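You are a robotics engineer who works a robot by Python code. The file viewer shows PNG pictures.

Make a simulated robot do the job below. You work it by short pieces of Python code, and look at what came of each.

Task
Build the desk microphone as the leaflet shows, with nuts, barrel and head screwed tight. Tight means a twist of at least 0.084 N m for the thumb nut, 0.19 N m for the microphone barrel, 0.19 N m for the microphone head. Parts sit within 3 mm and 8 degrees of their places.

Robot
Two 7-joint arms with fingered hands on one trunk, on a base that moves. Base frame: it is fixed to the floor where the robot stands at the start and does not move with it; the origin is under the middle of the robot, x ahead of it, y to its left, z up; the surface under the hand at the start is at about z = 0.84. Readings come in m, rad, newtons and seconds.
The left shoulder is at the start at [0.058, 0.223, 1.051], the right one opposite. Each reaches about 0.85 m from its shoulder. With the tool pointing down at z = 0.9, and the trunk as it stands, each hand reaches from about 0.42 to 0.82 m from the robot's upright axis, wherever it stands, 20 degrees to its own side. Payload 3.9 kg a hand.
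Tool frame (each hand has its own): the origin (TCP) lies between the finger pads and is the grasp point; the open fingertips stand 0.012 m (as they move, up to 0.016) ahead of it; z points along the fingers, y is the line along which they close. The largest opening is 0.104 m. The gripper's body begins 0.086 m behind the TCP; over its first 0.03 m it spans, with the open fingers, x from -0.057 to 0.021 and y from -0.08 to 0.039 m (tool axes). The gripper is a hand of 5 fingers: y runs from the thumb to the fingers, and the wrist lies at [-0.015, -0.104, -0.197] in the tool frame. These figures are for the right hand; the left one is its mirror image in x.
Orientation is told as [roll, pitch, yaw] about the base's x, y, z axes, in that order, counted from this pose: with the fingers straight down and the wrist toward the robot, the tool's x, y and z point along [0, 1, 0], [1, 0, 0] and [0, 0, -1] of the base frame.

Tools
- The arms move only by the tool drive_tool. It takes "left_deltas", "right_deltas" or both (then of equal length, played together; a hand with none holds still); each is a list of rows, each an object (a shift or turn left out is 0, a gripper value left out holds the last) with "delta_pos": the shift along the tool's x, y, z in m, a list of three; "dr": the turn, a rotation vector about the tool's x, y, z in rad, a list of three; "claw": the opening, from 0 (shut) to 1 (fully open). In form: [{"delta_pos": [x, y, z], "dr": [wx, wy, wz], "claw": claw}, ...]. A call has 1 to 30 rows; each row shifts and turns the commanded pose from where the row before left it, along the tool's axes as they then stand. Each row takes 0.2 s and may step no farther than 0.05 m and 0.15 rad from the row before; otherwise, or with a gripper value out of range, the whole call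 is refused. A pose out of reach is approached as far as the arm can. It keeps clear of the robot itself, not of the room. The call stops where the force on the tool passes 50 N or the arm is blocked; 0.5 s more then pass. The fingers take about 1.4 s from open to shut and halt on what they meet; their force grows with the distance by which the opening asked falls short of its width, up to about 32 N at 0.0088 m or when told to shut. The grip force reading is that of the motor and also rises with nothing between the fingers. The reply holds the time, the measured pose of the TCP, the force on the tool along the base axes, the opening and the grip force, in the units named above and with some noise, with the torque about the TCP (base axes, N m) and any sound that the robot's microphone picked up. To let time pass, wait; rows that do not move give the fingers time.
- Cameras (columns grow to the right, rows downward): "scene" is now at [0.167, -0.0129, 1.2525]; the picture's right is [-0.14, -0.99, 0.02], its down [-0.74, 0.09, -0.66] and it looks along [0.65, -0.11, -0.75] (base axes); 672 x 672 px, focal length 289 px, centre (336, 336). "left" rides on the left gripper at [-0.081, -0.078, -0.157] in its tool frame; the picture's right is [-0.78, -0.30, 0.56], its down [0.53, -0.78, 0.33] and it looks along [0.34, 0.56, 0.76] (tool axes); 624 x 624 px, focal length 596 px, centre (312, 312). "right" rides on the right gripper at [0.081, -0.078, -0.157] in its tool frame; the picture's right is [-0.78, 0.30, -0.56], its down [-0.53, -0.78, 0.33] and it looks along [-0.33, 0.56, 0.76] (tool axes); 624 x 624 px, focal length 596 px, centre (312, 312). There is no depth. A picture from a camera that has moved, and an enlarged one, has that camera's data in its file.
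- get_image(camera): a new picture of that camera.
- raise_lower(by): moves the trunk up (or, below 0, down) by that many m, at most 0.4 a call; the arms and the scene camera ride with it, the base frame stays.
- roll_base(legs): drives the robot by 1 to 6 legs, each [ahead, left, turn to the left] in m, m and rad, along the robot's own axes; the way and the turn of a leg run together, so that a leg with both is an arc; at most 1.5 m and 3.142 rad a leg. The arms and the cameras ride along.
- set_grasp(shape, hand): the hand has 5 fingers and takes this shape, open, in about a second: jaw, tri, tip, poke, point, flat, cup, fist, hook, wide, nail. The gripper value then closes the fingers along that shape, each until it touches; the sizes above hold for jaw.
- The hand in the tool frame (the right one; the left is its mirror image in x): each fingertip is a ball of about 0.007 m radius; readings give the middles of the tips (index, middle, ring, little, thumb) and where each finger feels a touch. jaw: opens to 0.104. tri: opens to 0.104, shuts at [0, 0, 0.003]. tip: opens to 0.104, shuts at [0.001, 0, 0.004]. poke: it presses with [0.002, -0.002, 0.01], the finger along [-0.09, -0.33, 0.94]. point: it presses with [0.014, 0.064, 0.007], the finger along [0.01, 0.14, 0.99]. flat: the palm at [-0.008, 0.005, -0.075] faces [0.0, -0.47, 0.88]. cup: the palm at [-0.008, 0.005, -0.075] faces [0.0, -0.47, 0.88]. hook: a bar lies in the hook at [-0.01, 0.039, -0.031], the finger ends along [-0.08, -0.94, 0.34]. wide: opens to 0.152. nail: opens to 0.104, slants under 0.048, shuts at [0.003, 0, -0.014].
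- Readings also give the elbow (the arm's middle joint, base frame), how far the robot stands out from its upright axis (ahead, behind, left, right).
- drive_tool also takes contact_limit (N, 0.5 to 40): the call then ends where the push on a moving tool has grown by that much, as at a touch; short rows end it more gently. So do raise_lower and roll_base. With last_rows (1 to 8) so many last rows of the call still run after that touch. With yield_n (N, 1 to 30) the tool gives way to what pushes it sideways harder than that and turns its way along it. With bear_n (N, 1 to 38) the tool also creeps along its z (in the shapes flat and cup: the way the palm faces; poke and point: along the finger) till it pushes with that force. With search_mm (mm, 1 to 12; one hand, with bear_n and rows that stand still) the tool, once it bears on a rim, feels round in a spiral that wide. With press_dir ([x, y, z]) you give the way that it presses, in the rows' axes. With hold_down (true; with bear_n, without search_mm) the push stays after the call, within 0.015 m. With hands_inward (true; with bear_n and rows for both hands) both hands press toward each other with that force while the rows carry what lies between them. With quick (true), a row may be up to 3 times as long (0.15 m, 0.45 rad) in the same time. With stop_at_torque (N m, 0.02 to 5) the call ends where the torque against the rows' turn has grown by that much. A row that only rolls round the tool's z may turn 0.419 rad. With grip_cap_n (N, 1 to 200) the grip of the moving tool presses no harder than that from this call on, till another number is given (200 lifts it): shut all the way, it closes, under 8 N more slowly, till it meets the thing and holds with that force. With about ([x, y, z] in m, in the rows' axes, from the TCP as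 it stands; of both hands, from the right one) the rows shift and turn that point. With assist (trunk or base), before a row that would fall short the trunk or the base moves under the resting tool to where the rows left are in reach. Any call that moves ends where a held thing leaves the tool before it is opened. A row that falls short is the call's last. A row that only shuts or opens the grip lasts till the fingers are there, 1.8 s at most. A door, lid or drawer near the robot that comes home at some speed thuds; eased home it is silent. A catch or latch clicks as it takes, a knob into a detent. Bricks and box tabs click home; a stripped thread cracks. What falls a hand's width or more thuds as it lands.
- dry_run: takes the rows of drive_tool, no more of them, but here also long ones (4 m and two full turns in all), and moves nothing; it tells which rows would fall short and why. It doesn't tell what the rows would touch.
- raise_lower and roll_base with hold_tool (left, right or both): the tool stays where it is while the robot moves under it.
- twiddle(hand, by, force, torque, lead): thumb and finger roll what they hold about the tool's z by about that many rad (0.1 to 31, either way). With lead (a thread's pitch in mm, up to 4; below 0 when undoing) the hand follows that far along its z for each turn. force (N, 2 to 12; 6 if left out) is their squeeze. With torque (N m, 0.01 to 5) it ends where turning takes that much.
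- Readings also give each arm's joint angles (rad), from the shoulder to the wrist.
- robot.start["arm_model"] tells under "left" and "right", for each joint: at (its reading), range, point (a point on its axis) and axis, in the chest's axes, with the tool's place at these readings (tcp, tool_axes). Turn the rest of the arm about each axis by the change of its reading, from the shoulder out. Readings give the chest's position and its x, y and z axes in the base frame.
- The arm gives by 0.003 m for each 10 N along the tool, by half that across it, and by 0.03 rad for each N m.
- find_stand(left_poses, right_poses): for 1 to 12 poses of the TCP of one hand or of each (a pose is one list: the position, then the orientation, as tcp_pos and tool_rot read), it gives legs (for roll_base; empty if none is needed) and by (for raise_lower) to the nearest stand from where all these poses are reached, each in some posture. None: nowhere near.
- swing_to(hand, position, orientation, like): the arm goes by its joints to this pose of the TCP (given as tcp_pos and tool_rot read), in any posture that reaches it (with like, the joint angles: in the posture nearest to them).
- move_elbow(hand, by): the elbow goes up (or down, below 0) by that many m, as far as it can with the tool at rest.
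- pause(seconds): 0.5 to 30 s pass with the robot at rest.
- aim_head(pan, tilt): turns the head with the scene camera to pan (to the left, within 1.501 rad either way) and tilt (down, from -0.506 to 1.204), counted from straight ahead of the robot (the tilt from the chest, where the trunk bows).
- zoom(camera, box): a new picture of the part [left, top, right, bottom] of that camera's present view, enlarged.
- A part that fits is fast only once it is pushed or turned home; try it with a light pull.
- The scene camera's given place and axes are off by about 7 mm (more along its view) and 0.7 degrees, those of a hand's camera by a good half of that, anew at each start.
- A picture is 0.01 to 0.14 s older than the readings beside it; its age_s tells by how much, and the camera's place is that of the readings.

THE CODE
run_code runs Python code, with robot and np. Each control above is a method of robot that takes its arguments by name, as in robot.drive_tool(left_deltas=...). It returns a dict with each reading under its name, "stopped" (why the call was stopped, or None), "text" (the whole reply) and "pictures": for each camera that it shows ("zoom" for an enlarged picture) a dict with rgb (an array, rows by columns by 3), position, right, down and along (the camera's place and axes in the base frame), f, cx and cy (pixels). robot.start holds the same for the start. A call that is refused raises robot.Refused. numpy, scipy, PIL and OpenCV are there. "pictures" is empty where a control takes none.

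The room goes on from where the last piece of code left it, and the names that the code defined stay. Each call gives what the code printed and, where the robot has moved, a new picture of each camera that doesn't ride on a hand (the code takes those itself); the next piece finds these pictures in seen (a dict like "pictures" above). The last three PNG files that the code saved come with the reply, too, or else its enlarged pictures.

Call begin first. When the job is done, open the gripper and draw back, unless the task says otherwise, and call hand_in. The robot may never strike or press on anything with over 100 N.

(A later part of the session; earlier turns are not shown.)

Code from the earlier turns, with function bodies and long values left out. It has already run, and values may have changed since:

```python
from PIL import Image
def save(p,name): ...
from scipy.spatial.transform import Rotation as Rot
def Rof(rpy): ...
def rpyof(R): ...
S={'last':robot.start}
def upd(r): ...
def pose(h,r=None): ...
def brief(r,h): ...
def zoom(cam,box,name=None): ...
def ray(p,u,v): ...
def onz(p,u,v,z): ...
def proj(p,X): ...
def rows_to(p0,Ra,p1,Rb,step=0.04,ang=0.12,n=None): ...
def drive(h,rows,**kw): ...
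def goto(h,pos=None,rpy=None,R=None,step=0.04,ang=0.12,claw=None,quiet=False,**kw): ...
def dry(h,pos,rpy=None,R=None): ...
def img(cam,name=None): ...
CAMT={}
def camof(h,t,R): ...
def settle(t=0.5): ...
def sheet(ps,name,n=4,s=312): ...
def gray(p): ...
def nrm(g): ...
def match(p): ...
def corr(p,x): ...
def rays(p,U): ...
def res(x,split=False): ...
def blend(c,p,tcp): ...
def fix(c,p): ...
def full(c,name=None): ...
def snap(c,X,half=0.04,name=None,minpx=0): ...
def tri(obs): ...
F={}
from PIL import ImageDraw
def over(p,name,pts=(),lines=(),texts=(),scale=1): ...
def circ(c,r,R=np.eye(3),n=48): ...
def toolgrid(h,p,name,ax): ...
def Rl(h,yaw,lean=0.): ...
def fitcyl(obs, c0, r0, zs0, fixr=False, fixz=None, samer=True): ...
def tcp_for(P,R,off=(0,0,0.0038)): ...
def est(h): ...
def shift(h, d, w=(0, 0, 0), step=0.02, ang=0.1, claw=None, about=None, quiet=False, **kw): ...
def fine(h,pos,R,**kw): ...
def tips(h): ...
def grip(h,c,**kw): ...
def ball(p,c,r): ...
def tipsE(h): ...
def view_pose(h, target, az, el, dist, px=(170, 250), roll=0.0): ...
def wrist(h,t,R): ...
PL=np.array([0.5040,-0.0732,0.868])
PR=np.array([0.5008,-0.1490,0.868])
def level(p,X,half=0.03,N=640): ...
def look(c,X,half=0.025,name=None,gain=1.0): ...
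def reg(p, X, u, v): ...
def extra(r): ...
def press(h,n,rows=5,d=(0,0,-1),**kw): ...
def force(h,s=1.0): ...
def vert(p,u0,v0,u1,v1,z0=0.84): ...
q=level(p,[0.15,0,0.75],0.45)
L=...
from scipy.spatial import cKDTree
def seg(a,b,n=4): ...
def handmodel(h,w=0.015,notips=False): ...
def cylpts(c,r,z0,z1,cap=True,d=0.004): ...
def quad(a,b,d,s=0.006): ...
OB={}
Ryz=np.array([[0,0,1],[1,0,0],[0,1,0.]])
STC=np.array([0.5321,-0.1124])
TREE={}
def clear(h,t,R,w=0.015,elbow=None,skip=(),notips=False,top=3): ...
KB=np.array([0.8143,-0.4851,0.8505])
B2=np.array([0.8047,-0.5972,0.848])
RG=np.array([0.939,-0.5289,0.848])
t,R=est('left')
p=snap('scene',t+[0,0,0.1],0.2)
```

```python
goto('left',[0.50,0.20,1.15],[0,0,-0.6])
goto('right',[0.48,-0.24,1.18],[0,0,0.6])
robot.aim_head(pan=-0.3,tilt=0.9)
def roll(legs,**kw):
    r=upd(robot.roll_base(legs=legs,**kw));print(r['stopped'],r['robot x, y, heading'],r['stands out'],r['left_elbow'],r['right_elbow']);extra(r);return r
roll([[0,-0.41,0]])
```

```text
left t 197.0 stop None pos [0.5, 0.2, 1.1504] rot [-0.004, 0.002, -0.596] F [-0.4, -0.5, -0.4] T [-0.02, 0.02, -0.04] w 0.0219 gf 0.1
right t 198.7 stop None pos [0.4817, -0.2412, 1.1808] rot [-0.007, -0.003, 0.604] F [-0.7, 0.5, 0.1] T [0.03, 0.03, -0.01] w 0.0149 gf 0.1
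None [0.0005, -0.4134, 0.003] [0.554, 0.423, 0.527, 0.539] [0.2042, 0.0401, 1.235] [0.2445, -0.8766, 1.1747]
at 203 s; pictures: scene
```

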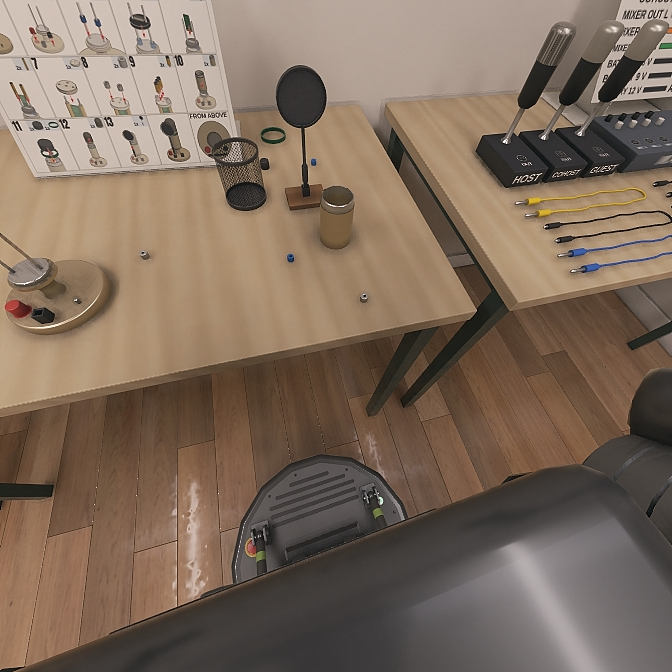

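```python
ps=full('scene')
print('leg',onz(ps,373,413,0),'edge',onz(ps,300,343,.84),onz(ps,476,311,.84),onz(ps,0,406,.84))
print('base',[onz(ps,*u,0.22).round(2) for u in [(322,455),(352,459),(385,478),(408,515),(233,560),(250,500)]])
print('mics',vert(ps,510,140,556,22,0.86))
p=look('scene',[0.532,-0.112,0.92],0.1)
over(p,'a.png',pts=[F['rodL_tip'],F['rodR_tip'],F['rodL_foot'],F['rodR_foot'],PR])
p=look('scene',[0.81,-0.54,0.85],0.1)
over(p,'b.png',pts=[KB,B2,RG])
```

```text
leg [ 0.3798 -0.7323  0.    ] edge [ 0.3555 -0.4576  0.84  ] [ 0.337  -0.7605  0.84  ] [ 0.3677 -0.0556  0.84  ]
base [array([ 0.26, -0.47,  0.22]), array([ 0.22, -0.56,  0.22]), array([ 0.13, -0.64,  0.22]), array([ 0.02, -0.68,  0.22]), array([ 0.06, -0.16,  0.22]), array([ 0.19, -0.23,  0.22])]
mics (array([ 0.7692, -1.0984,  0.86  ]), np.float64(1.0637796882447832))
at 203 s; pictures: a.png, b.png
```

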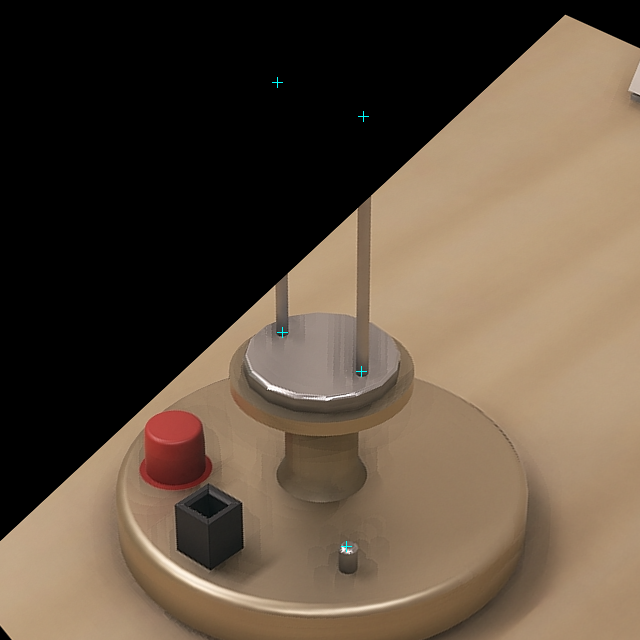

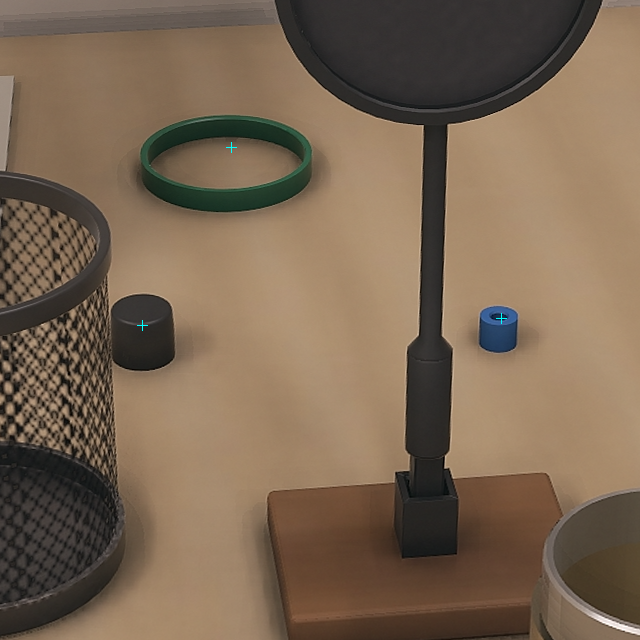

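```python
print('black');ck,rk,zk=fitcyl([(p,0,[(143,370),(113,353),(174,353),(125,366),(162,366)]),(p,1,[(143,294),(112,312),(173,312)])],KB,0.01,[0.84,0.856],fixz=[0])
print('blue2');cb,rb,zb=fitcyl([(p,0,[(498,352),(480,341),(517,341)]),(p,1,[(499,306),(480,317),(518,317),(499,327)])],B2,0.006,[0.84,0.85],fixz=[0])
print('ring');cr,rr,zr=fitcyl([(p,0,[(226,211),(142,174),(311,174),(170,202),(285,201)]),(p,1,[(227,116),(140,155),(313,155),(226,194)])],RG,0.03,[0.84,0.846],fixz=[0])
roll([[0.17,0,0]],contact_limit=10)
```

```text
black
c [ 0.815 -0.485] r [0.0096 0.0096] z [0.84  0.856] rms mm 0.191
blue2
c [ 0.8043 -0.5961] r [0.0061 0.0061] z [0.84   0.8494] rms mm 0.281
ring
c [ 0.9365 -0.5268] r [0.0307 0.0307] z [0.84   0.8469] rms mm 0.342
None [0.1693, -0.4127, 0.003] [0.555, 0.423, 0.526, 0.54] [0.3758, 0.0413, 1.2365] [0.4178, -0.8736, 1.1728]
at 207 s; pictures: scene
```

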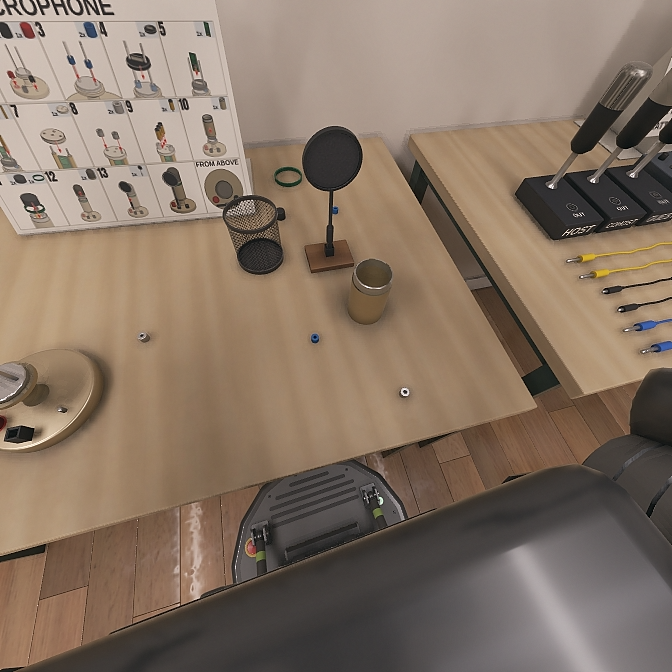

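```python
p=look('scene',[0.72,-0.5,0.93],0.16)
im=Image.fromarray(p['rgb']);d=ImageDraw.Draw(im)
for k in ['cup','pop','popblock','barrel','leaflet']:
    for u,v in proj(p,OB[k][::3]): d.point((u,v),fill=(255,0,255))
im.save('a.png')
r=upd(robot.raise_lower(by=0.1));print(r['stopped'],r['chest position'],r['chest axes'],r['left_elbow'],r['stands out'])
KB=np.array([0.815,-0.485,0.851])
for yaw in [-1.2,-1.4]:
    R=Rl('left',yaw,0);print(dry('left',tcp_for(KB,R),R=R)[:300].split('\n')[0])
```

```text
None [0.1586, -0.412, 1.162] [[0.9987, 0.0068, -0.051], [-0.0068, 1.0, 0.0001], [0.051, 0.0002, 0.9987]] [0.4357, 0.0185, 1.2426] [0.556, 0.379, 0.507, 0.503]
left hand would fall short: row 1 (row 1: the arm is stretched; short by 0.006 m and 0.0 rad; the last pose is in reach with the trunk moved by -0.15 m; with assist the robot looks for a place from which the rows are in reach)
left hand would fall short: row 1 (row 1: joint 4 at its end (1 is at the shoulder); short by 0.032 m and 0.052 rad; the last pose is in reach with the trunk moved by -0.2 m; with assist the robot looks for a place from which the rows are in reach)
at 209 s; pictures: scene, a.png
```

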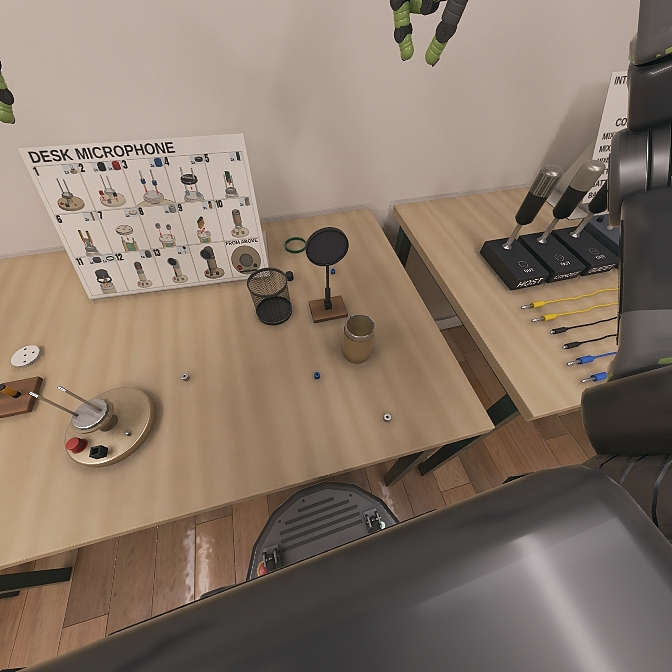

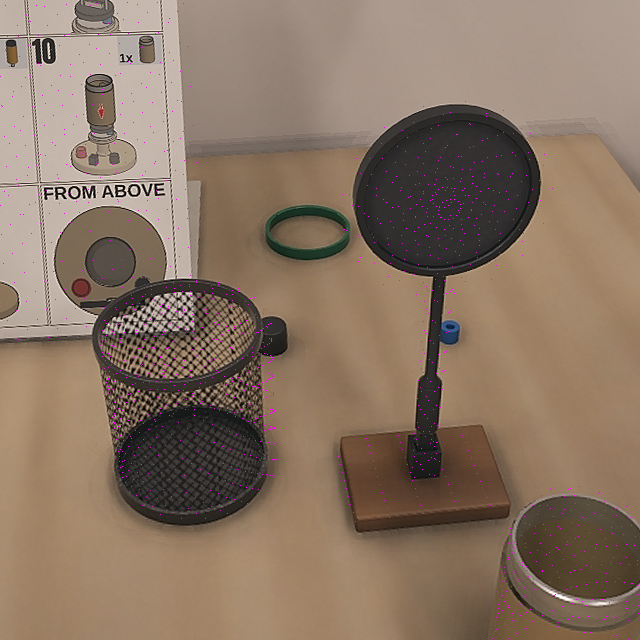

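```python
ps=full('scene');print(ps['position'])
for u in [(50,660),(200,592),(336,535),(450,487),(560,467)]: print(onz(ps,*u,0.84),onz(ps,*u,0.80))
print(S['last']['stands out'])
```

```text
[ 0.264  -0.434   1.3586]
[ 0.2478 -0.0735  0.84  ] [ 0.2465 -0.0456  0.8   ]
[ 0.2595 -0.249   0.84  ] [ 0.2592 -0.2347  0.8   ]
[ 0.2671 -0.4423  0.84  ] [ 0.2674 -0.4429  0.8   ]
[ 0.2751 -0.6365  0.84  ] [ 0.2759 -0.6522  0.8   ]
[ 0.2485 -0.8295  0.84  ] [ 0.2473 -0.86    0.8   ]
[0.556, 0.379, 0.507, 0.503]
at 209 s; pictures: none, as the robot has not moved
```

```python
roll([[0.04,0,0]],contact_limit=10)
def shoulder(h,r=None):
    r=r or S['last'];A=np.array(r['chest axes']);return np.array(r['chest position'])+A.T@np.array([0.0375,0.2233 if h=='left' else -0.2228,0])
def nowclear(h,skip=(),notips=False,top=4):
    t,R=pose(h);e=np.array(S['last'][h+'_elbow'])
    c=clear(h,t,R,S['last'][h+'_grip_width'],elbow=e,skip=skip,notips=notips,top=top)
    ua=np.array(seg(e,shoulder(h),8))
    m=min((round(float((TREE[k][1].query(ua)[0]-0.075).min())*1000),k) for k in OB if k in TREE and k not in skip)
    print(h,'clear',c,'upper arm',m,'elbow',e);return min(c[0][0],m[0])
RK=Rl('left',-1.25,0);T=tcp_for(KB,RK)
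print(dry('left',T,R=RK)[:200].split('\n')[0])
for dz in [0.25,0.2,0.15,0.1,0.05,0]:
    print(dz,clear('left',T+[0,0,dz],RK,0.034))
goto('left',[0.76,-0.42,1.16],R=RK,claw=0.33);nowclear('left')
```

```text
None [0.2121, -0.4138, 0.011] [0.556, 0.379, 0.508, 0.504] [0.4766, 0.018, 1.2442] [0.4922, -0.8375, 1.2284]
every row is in reach
0.25 [(121, 'leaflet'), (133, 'pop'), (168, 'cup')]
0.2 [(99, 'leaflet'), (120, 'cup'), (120, 'pop')]
0.15 [(76, 'cup'), (78, 'leaflet'), (113, 'pop')]
0.1 [(43, 'cup'), (56, 'leaflet'), (94, 'pop')]
0.05 [(31, 'cup'), (38, 'leaflet'), (65, 'pop')]
0 [(24, 'cup'), (26, 'leaflet'), (51, 'pop')]
left t 212.4 stop None pos [0.7597, -0.418, 1.1609] rot [0.004, 0.002, -1.25] F [-0.5, 0.5, 0.3] T [-0.01, -0.01, 0.02] w 0.0353 gf 0.0
left clear [(143, 'rodR'), (145, 'rodL'), (146, 'pop'), (189, 'leaflet')] upper arm (132, 'rodR') elbow [ 0.5535 -0.1293  1.2084]
at 212 s; pictures: scene
```

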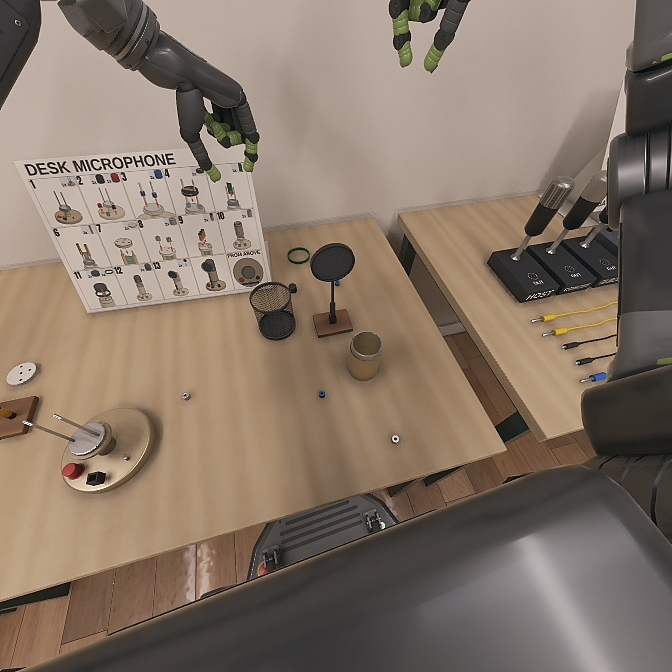

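```python
for dz in [0.2,0.14,0.09,0.05]:
    r=goto('left',T+[0,0,dz],R=RK,step=0.02)
    c=nowclear('left')
    if c<18 or r['stopped']: break
settle()
vl=look('left',KB,0.03,gain=1.4);over(vl,'a.png',lines=[circ([*KB[:2],0.84],0.0098),circ([*KB[:2],0.856],0.0094)])
```

```text
left t 214.2 stop None pos [0.8147, -0.4865, 1.0528] rot [-0.005, -0.001, -1.253] F [0.4, -0.4, 0.8] T [0.0, 0.01, -0.01] w 0.0353 gf 0.1
left clear [(99, 'leaflet'), (118, 'cup'), (119, 'pop'), (119, 'rodR')] upper arm (111, 'rodR') elbow [ 0.5637 -0.2031  1.1687]
left t 215.3 stop None pos [0.8164, -0.4864, 0.9972] rot [0.003, -0.004, -1.25] F [0.5, 0.7, -0.9] T [0.02, 0.0, 0.0] w 0.0353 gf 0.0
left clear [(70, 'cup'), (74, 'leaflet'), (88, 'rodR'), (105, 'rodL')] upper arm (83, 'rodR') elbow [ 0.5632 -0.1979  1.1363]
left t 216.9 stop None pos [0.8151, -0.4835, 0.9444] rot [0.003, -0.004, -1.25] F [-1.0, 0.5, 0.7] T [0.03, 0.01, 0.0] w 0.0353 gf 0.0
left clear [(38, 'cup'), (51, 'leaflet'), (56, 'rodR'), (74, 'rodL')] upper arm (51, 'rodR') elbow [ 0.5609 -0.188   1.1055]
left t 217.7 stop None pos [0.8137, -0.4841, 0.905] rot [-0.006, 0.003, -1.249] F [-0.4, 0.6, -0.1] T [0.0, 0.03, -0.01] w 0.0353 gf 0.0
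left clear [(29, 'cup'), (38, 'leaflet'), (42, 'rodR'), (64, 'rodL')] upper arm (37, 'rodR') elbow [ 0.556  -0.1953  1.0852]
at 218 s; pictures: scene, a.png
```

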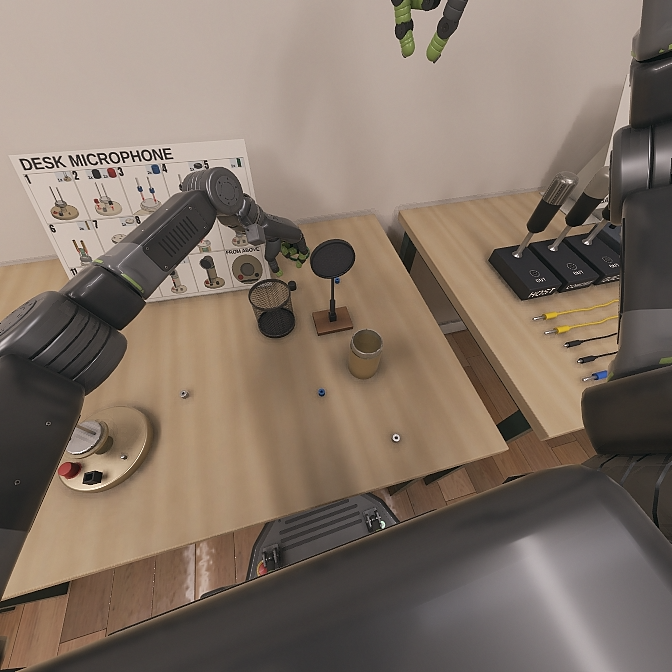

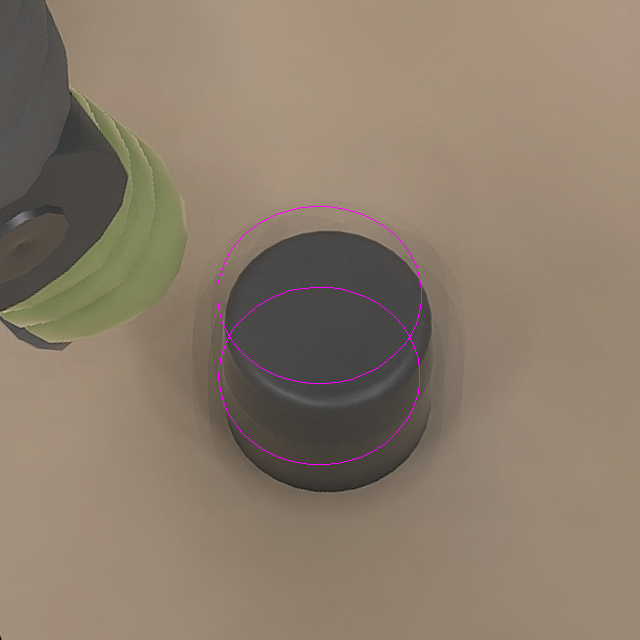

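```python
def est(h):
    p=blend(h,img(h),pose(h));cc=np.array([0.081 if h=='right' else -0.081,-0.078,-0.157])
    R=np.stack([p['right'],p['down'],p['along']],1)@CAMT[h][1].T
    U,_,Vt=np.linalg.svd(R);R=U@Vt
    return p['position']-R@cc,R
c,r_,zs=fitcyl([(vl,0,[(328,491),(260,470),(395,471)]),(vl,1,[(328,231),(225,322),(431,322),(260,254),(398,254)])],KB,0.01,[0.84,0.856],fixz=[0,1],samer=False)
KB[:2]=c
t,R=est('left');T=tcp_for(KB,RK);D=T-t;print(D)
shift('left',[D[0],D[1],D[2]+0.022],Rot.from_matrix(RK@R.T).as_rotvec(),step=0.01);nowclear('left')
r=upd(robot.move_elbow(hand='left',by=0.04));nowclear('left')
settle()
vl=look('left',KB,0.03,gain=1.4);over(vl,'a.png',lines=[circ([*KB[:2],0.84],0.0098),circ([*KB[:2],0.856],0.0094)])
```

```text
c [ 0.8123 -0.4846] r [0.01   0.0094] z [0.84  0.856] rms mm 0.057
[-0.0008 -0.0004 -0.05  ]
left t 219.3 stop None pos [0.8134, -0.4847, 0.8769] rot [0.008, 0.007, -1.241] F [0.6, 0.1, 0.1] T [0.01, 0.01, -0.01] w 0.0353 gf 0.0
left clear [(24, 'cup'), (31, 'leaflet'), (34, 'rodR'), (52, 'pop')] upper arm (29, 'rodR') elbow [ 0.5528 -0.1946  1.0757]
left clear [(24, 'cup'), (31, 'leaflet'), (52, 'pop'), (61, 'rodR')] upper arm (56, 'rodR') elbow [ 0.5577 -0.1895  1.1111]
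at 221 s; pictures: scene, a.png
```

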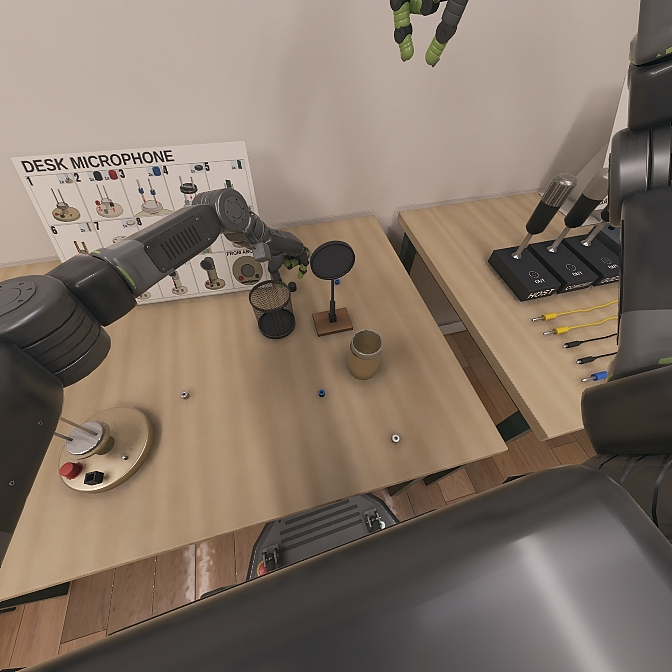

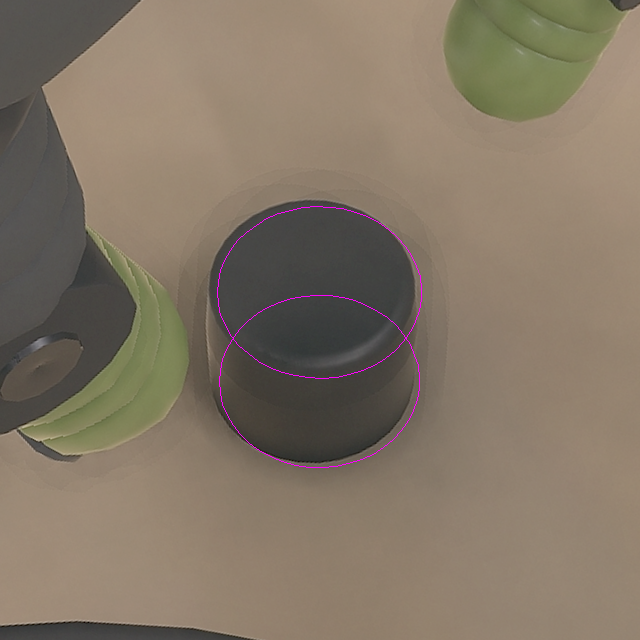

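```python
c,r_,zs=fitcyl([(vl,0,[(312,462),(245,441),(380,441)]),(vl,1,[(312,200),(209,287),(415,287)])],KB,0.01,[0.84,0.856],fixz=[0,1],samer=False)
KB[:2]=c
t,R=est('left');T=tcp_for(KB,RK);D=T-t;print(D)
r=shift('left',D,Rot.from_matrix(RK@R.T).as_rotvec(),step=0.005,contact_limit=4);nowclear('left')
grip('left',0.0,grip_cap_n=10)
shift('left',[0,0,0.03],step=0.008)
shift('left',[0,0,0.10],step=0.02);nowclear('left')
t,R=est('left');vl=look('left',t,0.03,'a.png',gain=1.4)
```

```text
c [ 0.8133 -0.4842] r [0.01   0.0095] z [0.84  0.856] rms mm 0.03
[ 0.0002 -0.0001 -0.0221]
left t 222.3 stop None pos [0.8141, -0.484, 0.8543] rot [-0.001, 0.002, -1.25] F [-0.3, -0.2, -0.4] T [-0.01, -0.02, 0.01] w 0.0353 gf 0.0
left clear [(23, 'cup'), (25, 'leaflet'), (51, 'pop'), (52, 'rodR')] upper arm (47, 'rodR') elbow [ 0.5562 -0.1945  1.098 ]
left t 224.0 stop None pos [0.814, -0.4841, 0.8545] rot [0.001, 0.002, -1.25] F [0.3, 0.0, -0.2] T [0.02, 0.02, -0.02] w 0.0164 gf 9.8
['left_fingertips: [[-0.0011, 0.0134, 0.0039], [0.008, -0.0043, -0.0529], [0.0244, -0.0067, -0.0615], [0.036, -0.0079, -0.0675], [-0.0004, -0.0157, 0.0022]]', 'left_touch: [[-0.0004, 0.0077, 0.0045], -, -, -, [0.001, -0.0114, 0.0027]]']
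left t 225.4 stop None pos [0.8129, -0.4852, 0.8848] rot [-0.006, -0.006, -1.251] F [-0.7, 0.3, -0.9] T [0.0, 0.01, -0.03] w 0.016 gf 9.7
left t 226.9 stop None pos [0.8131, -0.485, 0.9858] rot [-0.006, -0.006, -1.251] F [0.5, -0.6, -1.1] T [-0.02, -0.02, -0.02] w 0.016 gf 9.6
left clear [(63, 'cup'), (71, 'leaflet'), (107, 'pop'), (112, 'rodR')] upper arm (105, 'rodR') elbow [ 0.5622 -0.1841  1.1684]
at 227 s; pictures: scene, a.png
```

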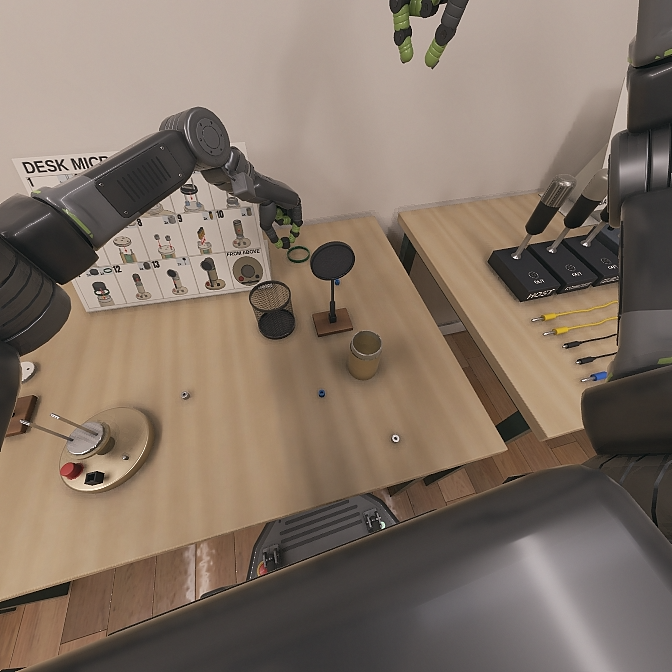

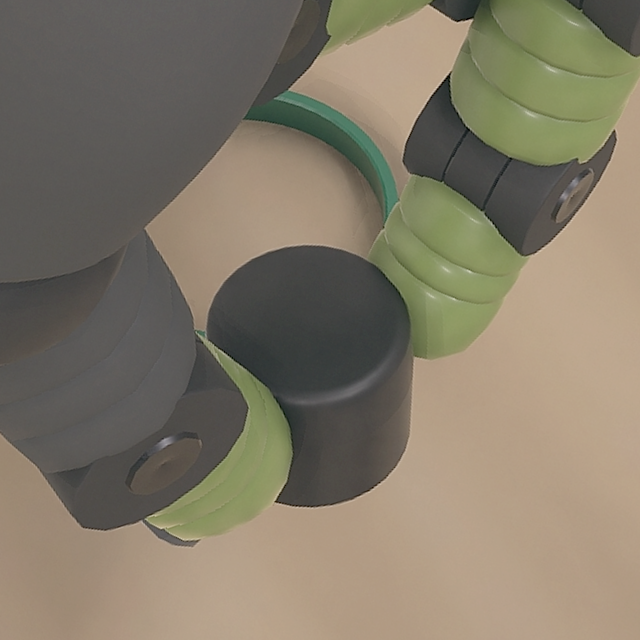

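```python
shift('left',[-0.03,0.03,0.12],step=0.03);nowclear('left')
RK=Rl('left',0.0,0);KS=np.array([0.60,-0.33,0.851]);T=tcp_for(KS,RK)
goto('left',[0.62,-0.33,1.10],R=RK);nowclear('left')
for dz in [0.15,0.08,0.02]:
    r=goto('left',T+[0,0,dz],R=RK,step=0.02)
    c=nowclear('left')
    if c<18 or r['stopped']: break
else:
    fine('left',T+[0,0,0.006],RK,step=0.005)
    shift('left',[0,0,-0.012],step=0.0015,contact_limit=2.5)
    force('left')
```

```text
left t 228.4 stop None pos [0.7822, -0.4555, 1.1055] rot [-0.006, -0.006, -1.251] F [0.4, -0.3, -0.3] T [-0.01, 0.03, 0.01] w 0.0161 gf 10.0
left clear [(114, 'pop'), (141, 'leaflet'), (162, 'cup'), (163, 'rodR')] upper arm (150, 'rodR') elbow [ 0.5514 -0.1451  1.2285]
left t 231.0 stop None pos [0.6206, -0.3279, 1.0991] rot [0.004, -0.007, -0.005] F [-0.2, 0.2, -0.7] T [0.02, 0.01, -0.03] w 0.016 gf 9.9
left clear [(180, 'cup'), (187, 'pop'), (223, 'rodR'), (248, 'rodL')] upper arm (233, 'rodR') elbow [ 0.4578 -0.0175  1.3273]
left t 232.6 stop None pos [0.5998, -0.3312, 1.0047] rot [0.001, 0.002, 0.006] F [0.9, 0.5, -0.8] T [0.01, -0.01, -0.01] w 0.016 gf 10.4
left clear [(118, 'cup'), (168, 'pop'), (174, 'rodR'), (203, 'rodL')] upper arm (209, 'rodL') elbow [ 0.4892 -0.0246  1.2944]
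left t 234.5 stop None pos [0.6011, -0.331, 0.9355] rot [0.002, 0.005, -0.006] F [0.9, 0.8, -0.5] T [0.01, -0.02, 0.03] w 0.016 gf 10.1
left clear [(88, 'cup'), (139, 'rodR'), (151, 'rodL'), (160, 'pop')] upper arm (174, 'rodL') elbow [ 0.5092 -0.0365  1.2517]
left t 235.8 stop None pos [0.5995, -0.3303, 0.8745] rot [0.0, -0.006, 0.003] F [-0.3, 0.1, -0.3] T [-0.02, -0.01, 0.04] w 0.016 gf 10.0
left clear [(82, 'cup'), (90, 'rodR'), (103, 'rodL'), (129, 'stand')] upper arm (136, 'rodL') elbow [ 0.5257 -0.0462  1.2074]
left t 237.4 stop None pos [0.5987, -0.3303, 0.8597] rot [0.0, 0.004, -0.005] F [0.6, -0.1, -0.4] T [0.03, 0.04, 0.01] w 0.015 gf 9.9
left t 239.0 stop stopped in row 6 (left hand): the force on the tool changed by as much as was asked; the commanded pose now lies on the row's line, as far along as the tool got pos [0.5996, -0.3299, 0.8565] rot [0.0, 0.004, -0.003] F [1.0, 0.2, 1.2] T [-0.01, 0.01, 0.01] w 0.0152 gf 10.1
F [0.2, 0.23, 1.11] pos [0.5995, -0.3299, 0.8565]
at 240 s; pictures: scene
```

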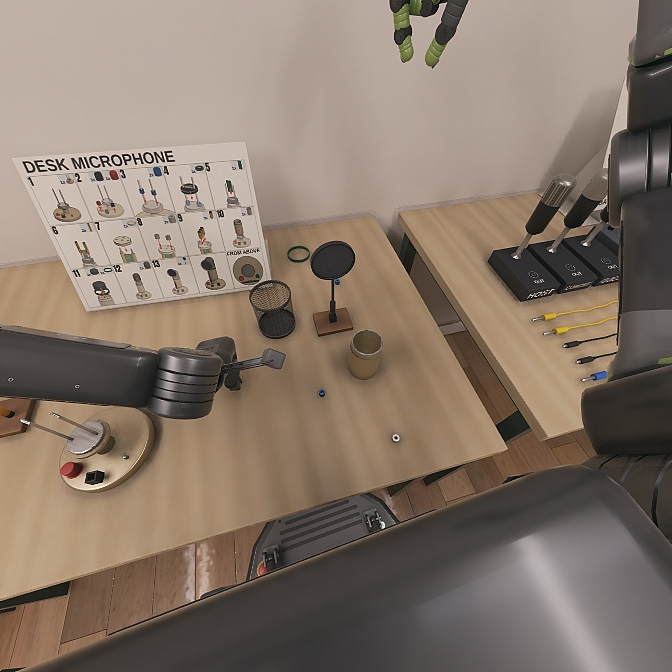

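```python
grip('left',0.33)
shift('left',[0,0,0.04],step=0.01);settle()
vl=look('left',KS,0.03,'a.png',gain=1.4)
shift('left',[0,0,0.2],step=0.04)
goto('left',[0.66,-0.12,1.2],[0,0,-0.3],claw=0.2);nowclear('left')
B2=np.array([0.803,-0.596,0.848]);RG=np.array([0.935,-0.527,0.848])
for nm,P,w in [('blue2',B2,0.03),('ring',RG,0.08)]:
    for yaw in [0.4,0.7,1.0,1.3,1.5]:
        for lean in [0,0.25]:
            R=Rl('right',yaw,lean);T=tcp_for(P,R)
            print(nm,yaw,lean,clear('right',T,R,w,top=2),wrist('right',T,R),dry('right',T,R=R).split('\n')[0][:170])
```

```text
left t 242.2 stop None pos [0.5995, -0.3299, 0.8562] rot [0.0, 0.004, -0.003] F [-1.1, -0.3, -0.6] T [-0.03, 0.01, -0.01] w 0.0331 gf 0.0
['left_fingertips: [[-0.0001, 0.0235, 0.0045], [0.0091, -0.0036, -0.0469], [0.025, -0.0068, -0.056], [0.0358, -0.0074, -0.0618], [0.0003, -0.0249, 0.0039]]']
left t 243.4 stop None pos [0.5979, -0.3288, 0.8956] rot [0.0, 0.002, -0.003] F [0.0, 0.1, 0.7] T [-0.01, -0.01, -0.03] w 0.0331 gf 0.1
left t 245.5 stop None pos [0.5973, -0.3281, 1.0951] rot [0.0, 0.004, -0.005] F [0.9, 0.2, 0.5] T [-0.01, 0.02, 0.0] w 0.0331 gf 0.0
left t 248.0 stop None pos [0.6599, -0.1201, 1.1991] rot [0.0, 0.003, -0.296] F [-0.2, -0.2, 1.2] T [-0.01, -0.01, -0.01] w 0.0193 gf 0.1
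left clear [(218, 'rodL'), (219, 'rodR'), (291, 'stand'), (302, 'head')] upper arm (249, 'rodL') elbow [0.3546 0.0975 1.2654]
blue2 0.4 0 [(-25, 'pop'), (57, 'popblock')] [ 0.7131 -0.6503  1.0488] every row is in reach
blue2 0.4 0.25 [(-10, 'pop'), (60, 'popblock')] [ 0.7322 -0.6956  1.0388] every row is in reach
blue2 0.7 0 [(-25, 'pop'), (65, 'popblock')] [ 0.7331 -0.6745  1.0488] every row is in reach
blue2 0.7 0.25 [(10, 'pop'), (68, 'popblock')] [ 0.7648 -0.7121  1.0388] every row is in reach
blue2 1.0 0 [(3, 'pop'), (74, 'popblock')] [ 0.7594 -0.6916  1.0488] every row is in reach
blue2 1.0 0.25 [(38, 'pop'), (76, 'popblock')] [ 0.8008 -0.7182  1.0388] every row is in reach
blue2 1.3 0 [(38, 'pop'), (83, 'popblock')] [ 0.7896 -0.7002  1.0488] every row is in reach
blue2 1.3 0.25 [(67, 'pop'), (83, 'popblock')] [ 0.8371 -0.7134  1.0388] every row is in reach
blue2 1.5 0 [(60, 'pop'), (85, 'popblock')] [ 0.8106 -0.7008  1.0488] every row is in reach
blue2 1.5 0.25 [(85, 'pop'), (85, 'popblock')] [ 0.8597 -0.7043  1.0388] right hand would fall short: row 1 (row 1: the arm is stretched; short by 0.007 m and 0.017 rad; the last pose is in reach with the trunk moved by -0.15 m; with assist th
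ring 0.4 0 [(43, 'leaflet'), (87, 'cup')] [ 0.8451 -0.5813  1.0488] every row is in reach
ring 0.4 0.25 [(47, 'leaflet'), (121, 'pop')] [ 0.8642 -0.6266  1.0388] right hand would fall short: row 1 (row 1: joint 4 at its end (1 is at the shoulder); short by 0.009 m and 0.0 rad; the last pose is in reach with the trunk moved by -0.1
ring 0.7 0 [(32, 'leaflet'), (94, 'pop')] [ 0.8651 -0.6055  1.0488] right hand would fall short: row 1 (row 1: the arm is stretched; short by 0.009 m and 0.0 rad; the last pose is in reach with the trunk moved by -0.15 m; with assist the 
ring 0.7 0.25 [(34, 'leaflet'), (124, 'pop')] [ 0.8968 -0.6431  1.0388] right hand would fall short: row 1 (row 1: joint 4 at its end (1 is at the shoulder); short by 0.055 m and 0.017 rad; the last pose is in reach with the trunk moved by -0
ring 1.0 0 [(27, 'leaflet'), (97, 'pop')] [ 0.8914 -0.6226  1.0488] right hand would fall short: row 1 (row 1: the arm is stretched; short by 0.046 m and 0.035 rad; the last pose is in reach with the trunk moved by -0.2 m; with assist the
ring 1.0 0.25 [(27, 'leaflet'), (136, 'pop')] [ 0.9328 -0.6492  1.0388] right hand would fall short: row 1 (row 1: the arm is stretched; short by 0.1 m and 0.087 rad; the last pose is in reach with the trunk moved by -0.2 m; with assist the r
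ring 1.3 0 [(32, 'leaflet'), (110, 'pop')] [ 0.9216 -0.6312  1.0488] right hand would fall short: row 1 (row 1: the arm is stretched; short by 0.084 m and 0.122 rad; the last pose is in reach with the trunk moved by -0.15 m; with assist th
ring 1.3 0.25 [(30, 'leaflet'), (155, 'pop')] [ 0.9691 -0.6444  1.0388] right hand would fall short: row 1 (row 1: the arm is stretched; short by 0.139 m and 0.209 rad; no clear posture reaches the last pose from here; it does with the base 0
ring 1.5 0 [(37, 'leaflet'), (126, 'pop')] [ 0.9426 -0.6318  1.0488] right hand would fall short: row 1 (row 1: the arm is stretched; short by 0.11 m and 0.192 rad; the last pose is in reach with the trunk moved by -0.25 m; with assist the
ring 1.5 0.25 [(36, 'leaflet'), (171, 'cup')] [ 0.9917 -0.6353  1.0388] right hand would fall short: row 1 (row 1: the arm is stretched; short by 0.162 m and 0.279 rad; no clear posture reaches the last pose from here; it does with the base 0
at 248 s; pictures: scene, a.png
```

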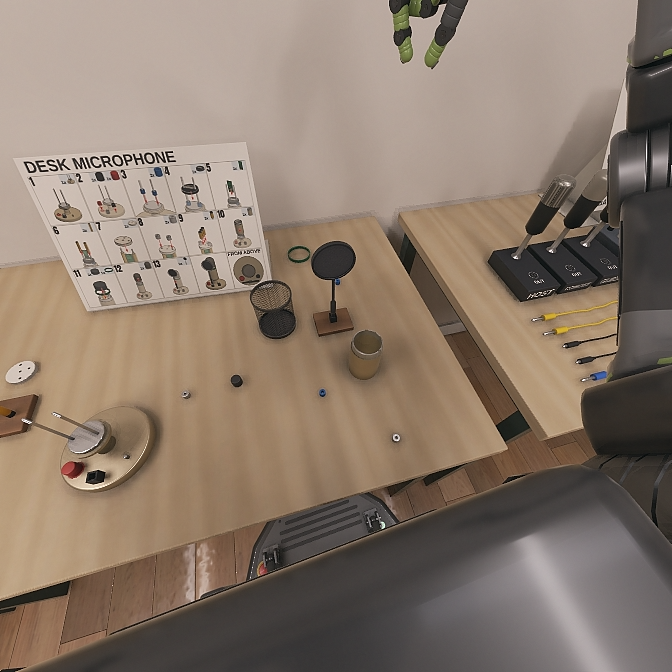

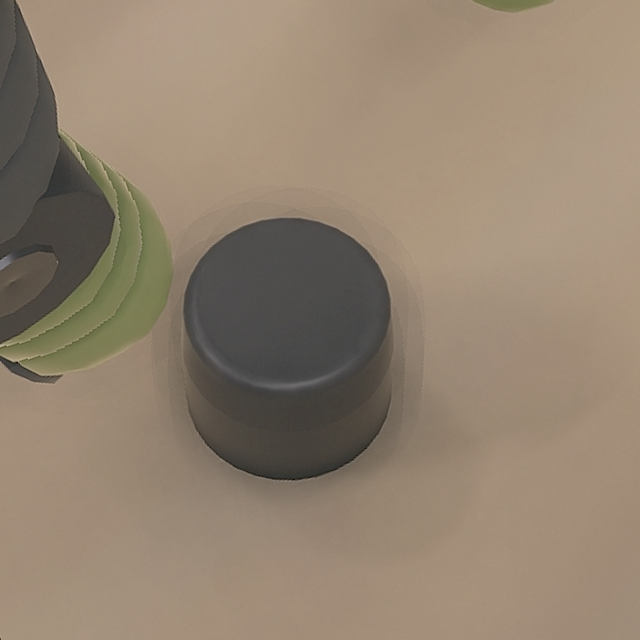

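```python
goto('right',[0.66,-0.50,1.27],[0,0,1.40]);robot.aim_head(pan=-0.15,tilt=0.1)
def sideshot(h,name):
    settle();t,R=est(h);p=snap('scene',t+[0,0,0.012],0.04)
    L=[];T=[]
    for a in np.arange(-0.04,0.041,0.01):
        L.append(([t+R@[0,a,0.02],t+R@[0,a,-0.05]],(255,0,0) if abs(a)<1e-6 else (120,120,255)))
    for z in np.arange(-0.05,0.021,0.01):
        L.append(([t+R@[0,-.04,z],t+R@[0,.04,z]],(255,0,0) if abs(z)<1e-6 else (120,120,255)))
    over(p,name,lines=L,pts=[t+R@np.array(f) for f in S['last'][h+'_fingertips']])
grip('right',0.11);sideshot('right','a.png')
upd(robot.set_grasp(shape='nail',hand='right'))
grip('right',0.21);sideshot('right','b.png')
grip('right',0.11);sideshot('right','c.png')
```

```text
right t 249.8 stop None pos [0.6597, -0.4986, 1.2698] rot [-0.001, 0.001, 1.404] F [0.1, 0.5, -0.8] T [0.01, -0.03, -0.04] w 0.0149 gf 0.0
right t 252.8 stop None pos [0.6609, -0.5022, 1.2698] rot [-0.001, 0.0, 1.398] F [-1.5, -0.1, 0.5] T [-0.02, -0.03, -0.01] w 0.0099 gf 0.0
['right_fingertips: [[0.0009, 0.0127, 0.0042], [-0.009, -0.0044, -0.0471], [-0.0255, -0.0075, -0.0555], [-0.0361, -0.0082, -0.0621], [0.0001, -0.0135, 0.0027]]']
right t 256.4 stop None pos [0.661, -0.5021, 1.2697] rot [-0.001, 0.0, 1.398] F [0.1, 0.7, 0.5] T [0.04, -0.04, -0.02] w 0.0208 gf 0.1
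['right_fingertips: [[0.003, 0.0158, -0.015], [-0.0094, -0.0033, -0.0477], [-0.0255, -0.0075, -0.0555], [-0.037, -0.0078, -0.0624], [0.0017, -0.0165, -0.016]]']
right t 258.1 stop None pos [0.6611, -0.5021, 1.2697] rot [-0.001, 0.0, 1.398] F [0.8, -0.9, 0.4] T [-0.02, 0.01, 0.0] w 0.0114 gf 0.1
['right_fingertips: [[0.0034, 0.0135, -0.0135], [-0.0088, -0.0041, -0.0464], [-0.0255, -0.0071, -0.0546], [-0.0358, -0.0083, -0.0621], [0.0032, -0.0137, -0.0155]]']
at 259 s; pictures: scene, a.png, b.png, c.png
```

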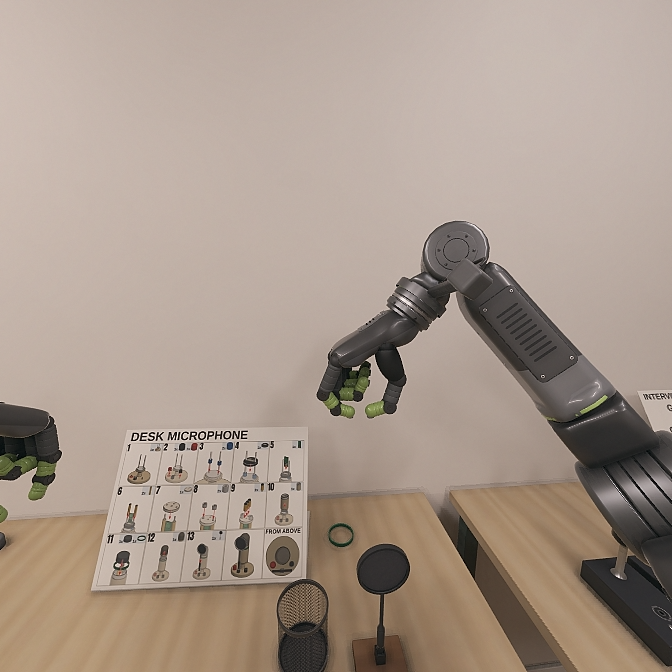

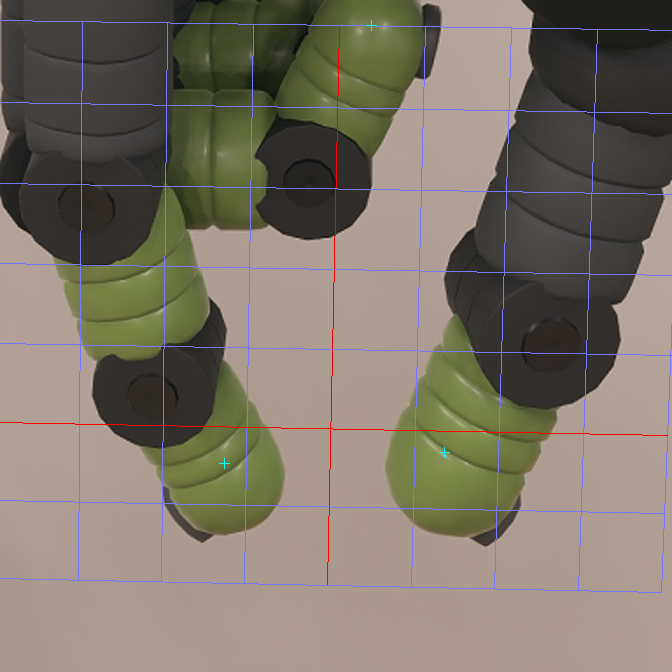

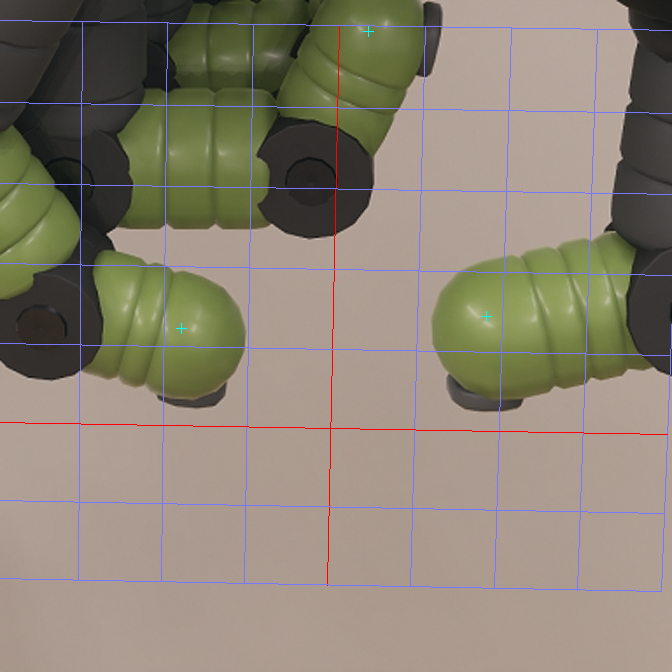

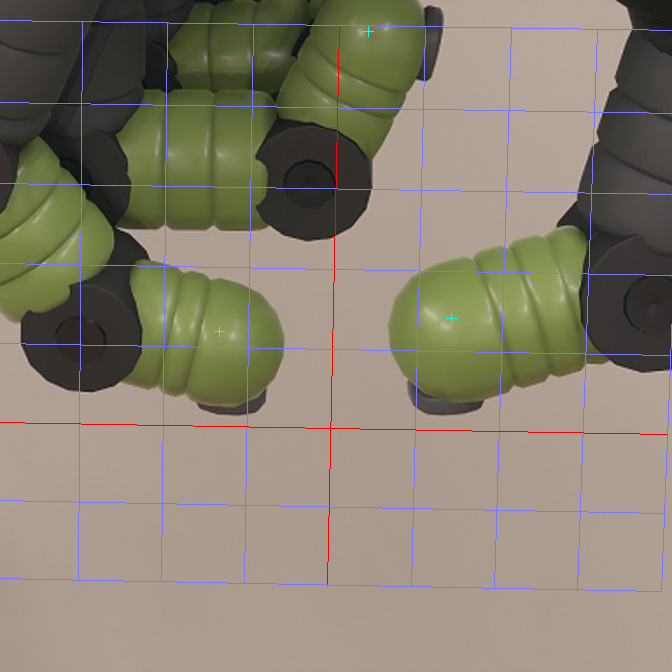

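```python
upd(robot.set_grasp(shape='tip',hand='right'))
robot.aim_head(pan=-0.3,tilt=0.8)
RR=Rl('right',0.35,0);T=tcp_for(RG,RR)
def drypath(h,wps):
    p0,Ra=pose(h);rows=[]
    for pos,R in wps:
        rows+=rows_to(p0,Ra,pos,R,n=1);p0,Ra=np.array(pos,float),R
    print(robot.dry_run(**{h+'_deltas':rows})['text'].split('\nright f')[0].split('\nleft f')[0][:500])
wps=[([0.80,-0.56,1.16],RR),([0.89,-0.54,1.06],RR),([0.92,-0.53,0.98],RR),(T+[0,0,0.06],RR),(T,RR)]
drypath('right',wps)
for p_,R in wps: print(clear('right',np.array(p_),R,0.078))
```

```text
every row is in reach
[(111, 'pop'), (163, 'leaflet'), (240, 'cup')]
[(66, 'leaflet'), (143, 'pop'), (173, 'cup')]
[(51, 'leaflet'), (128, 'pop'), (147, 'cup')]
[(46, 'leaflet'), (107, 'pop'), (139, 'cup')]
[(46, 'leaflet'), (87, 'cup'), (97, 'pop')]
at 261 s; pictures: scene
```

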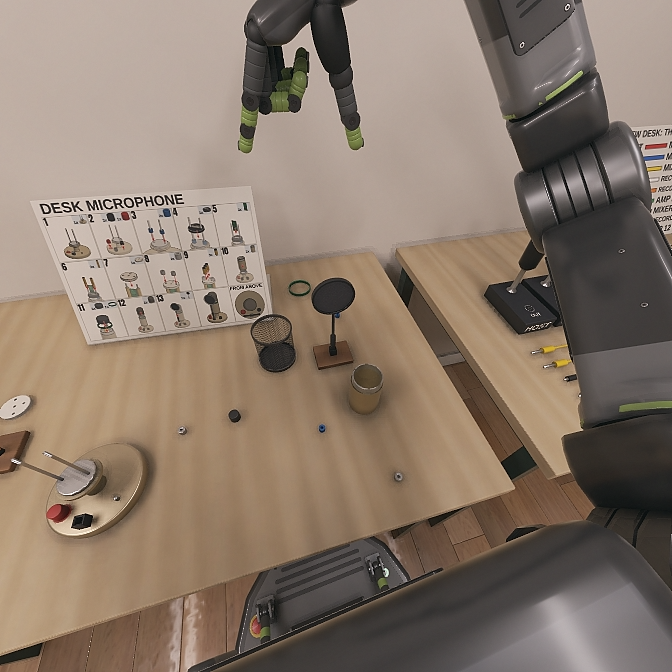

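```python
for i,(p_,R) in enumerate(wps[:3]+[(T+[0,0,0.09],RR),(T+[0,0,0.06],RR)]):
    r=goto('right',p_,R=R,step=0.025,claw=0.76 if i==0 else None)
    c=nowclear('right')
    if c<25 or r['stopped']: break
settle()
vr=look('right',RG,0.05,gain=1.2);over(vr,'a.png',lines=[circ([*RG[:2],0.84],0.0307),circ([*RG[:2],0.847],0.0307)])
```

```text
right t 263.6 stop None pos [0.7987, -0.5586, 1.1613] rot [0.005, -0.005, 0.356] F [0.0, -0.1, 0.9] T [-0.03, -0.01, -0.01] w 0.0796 gf 0.0
right clear [(111, 'pop'), (163, 'leaflet'), (240, 'cup'), (261, 'barrel')] upper arm (232, 'pop') elbow [ 0.5218 -0.796   1.1992]
right t 265.3 stop None pos [0.8905, -0.5409, 1.0588] rot [-0.004, 0.004, 0.347] F [0.5, -0.9, 0.3] T [0.02, 0.02, 0.01] w 0.0796 gf 0.0
right clear [(66, 'leaflet'), (119, 'pop'), (173, 'cup'), (197, 'barrel')] upper arm (161, 'pop') elbow [ 0.549  -0.7406  1.1613]
right t 266.7 stop None pos [0.9189, -0.529, 0.9805] rot [-0.003, 0.005, 0.35] F [0.8, 0.3, -1.1] T [-0.02, 0.06, 0.04] w 0.0796 gf 0.0
right clear [(50, 'leaflet'), (61, 'pop'), (145, 'cup'), (152, 'barrel')] upper arm (122, 'pop') elbow [ 0.5548 -0.7116  1.1263]
right t 267.5 stop None pos [0.9355, -0.5277, 0.941] rot [0.006, 0.003, 0.348] F [0.6, 0.1, 0.5] T [-0.02, -0.01, -0.01] w 0.0796 gf 0.0
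right clear [(37, 'pop'), (46, 'leaflet'), (135, 'barrel'), (148, 'cup')] upper arm (101, 'pop') elbow [ 0.5613 -0.6925  1.1166]
right t 268.5 stop None pos [0.9357, -0.5265, 0.9112] rot [-0.002, -0.004, 0.35] F [-0.8, -0.4, -1.0] T [0.0, -0.01, 0.01] w 0.0796 gf 0.1
right clear [(17, 'pop'), (45, 'leaflet'), (119, 'barrel'), (138, 'cup')] upper arm (98, 'pop') elbow [ 0.5543 -0.6875  1.1038]
at 269 s; pictures: scene, a.png
```

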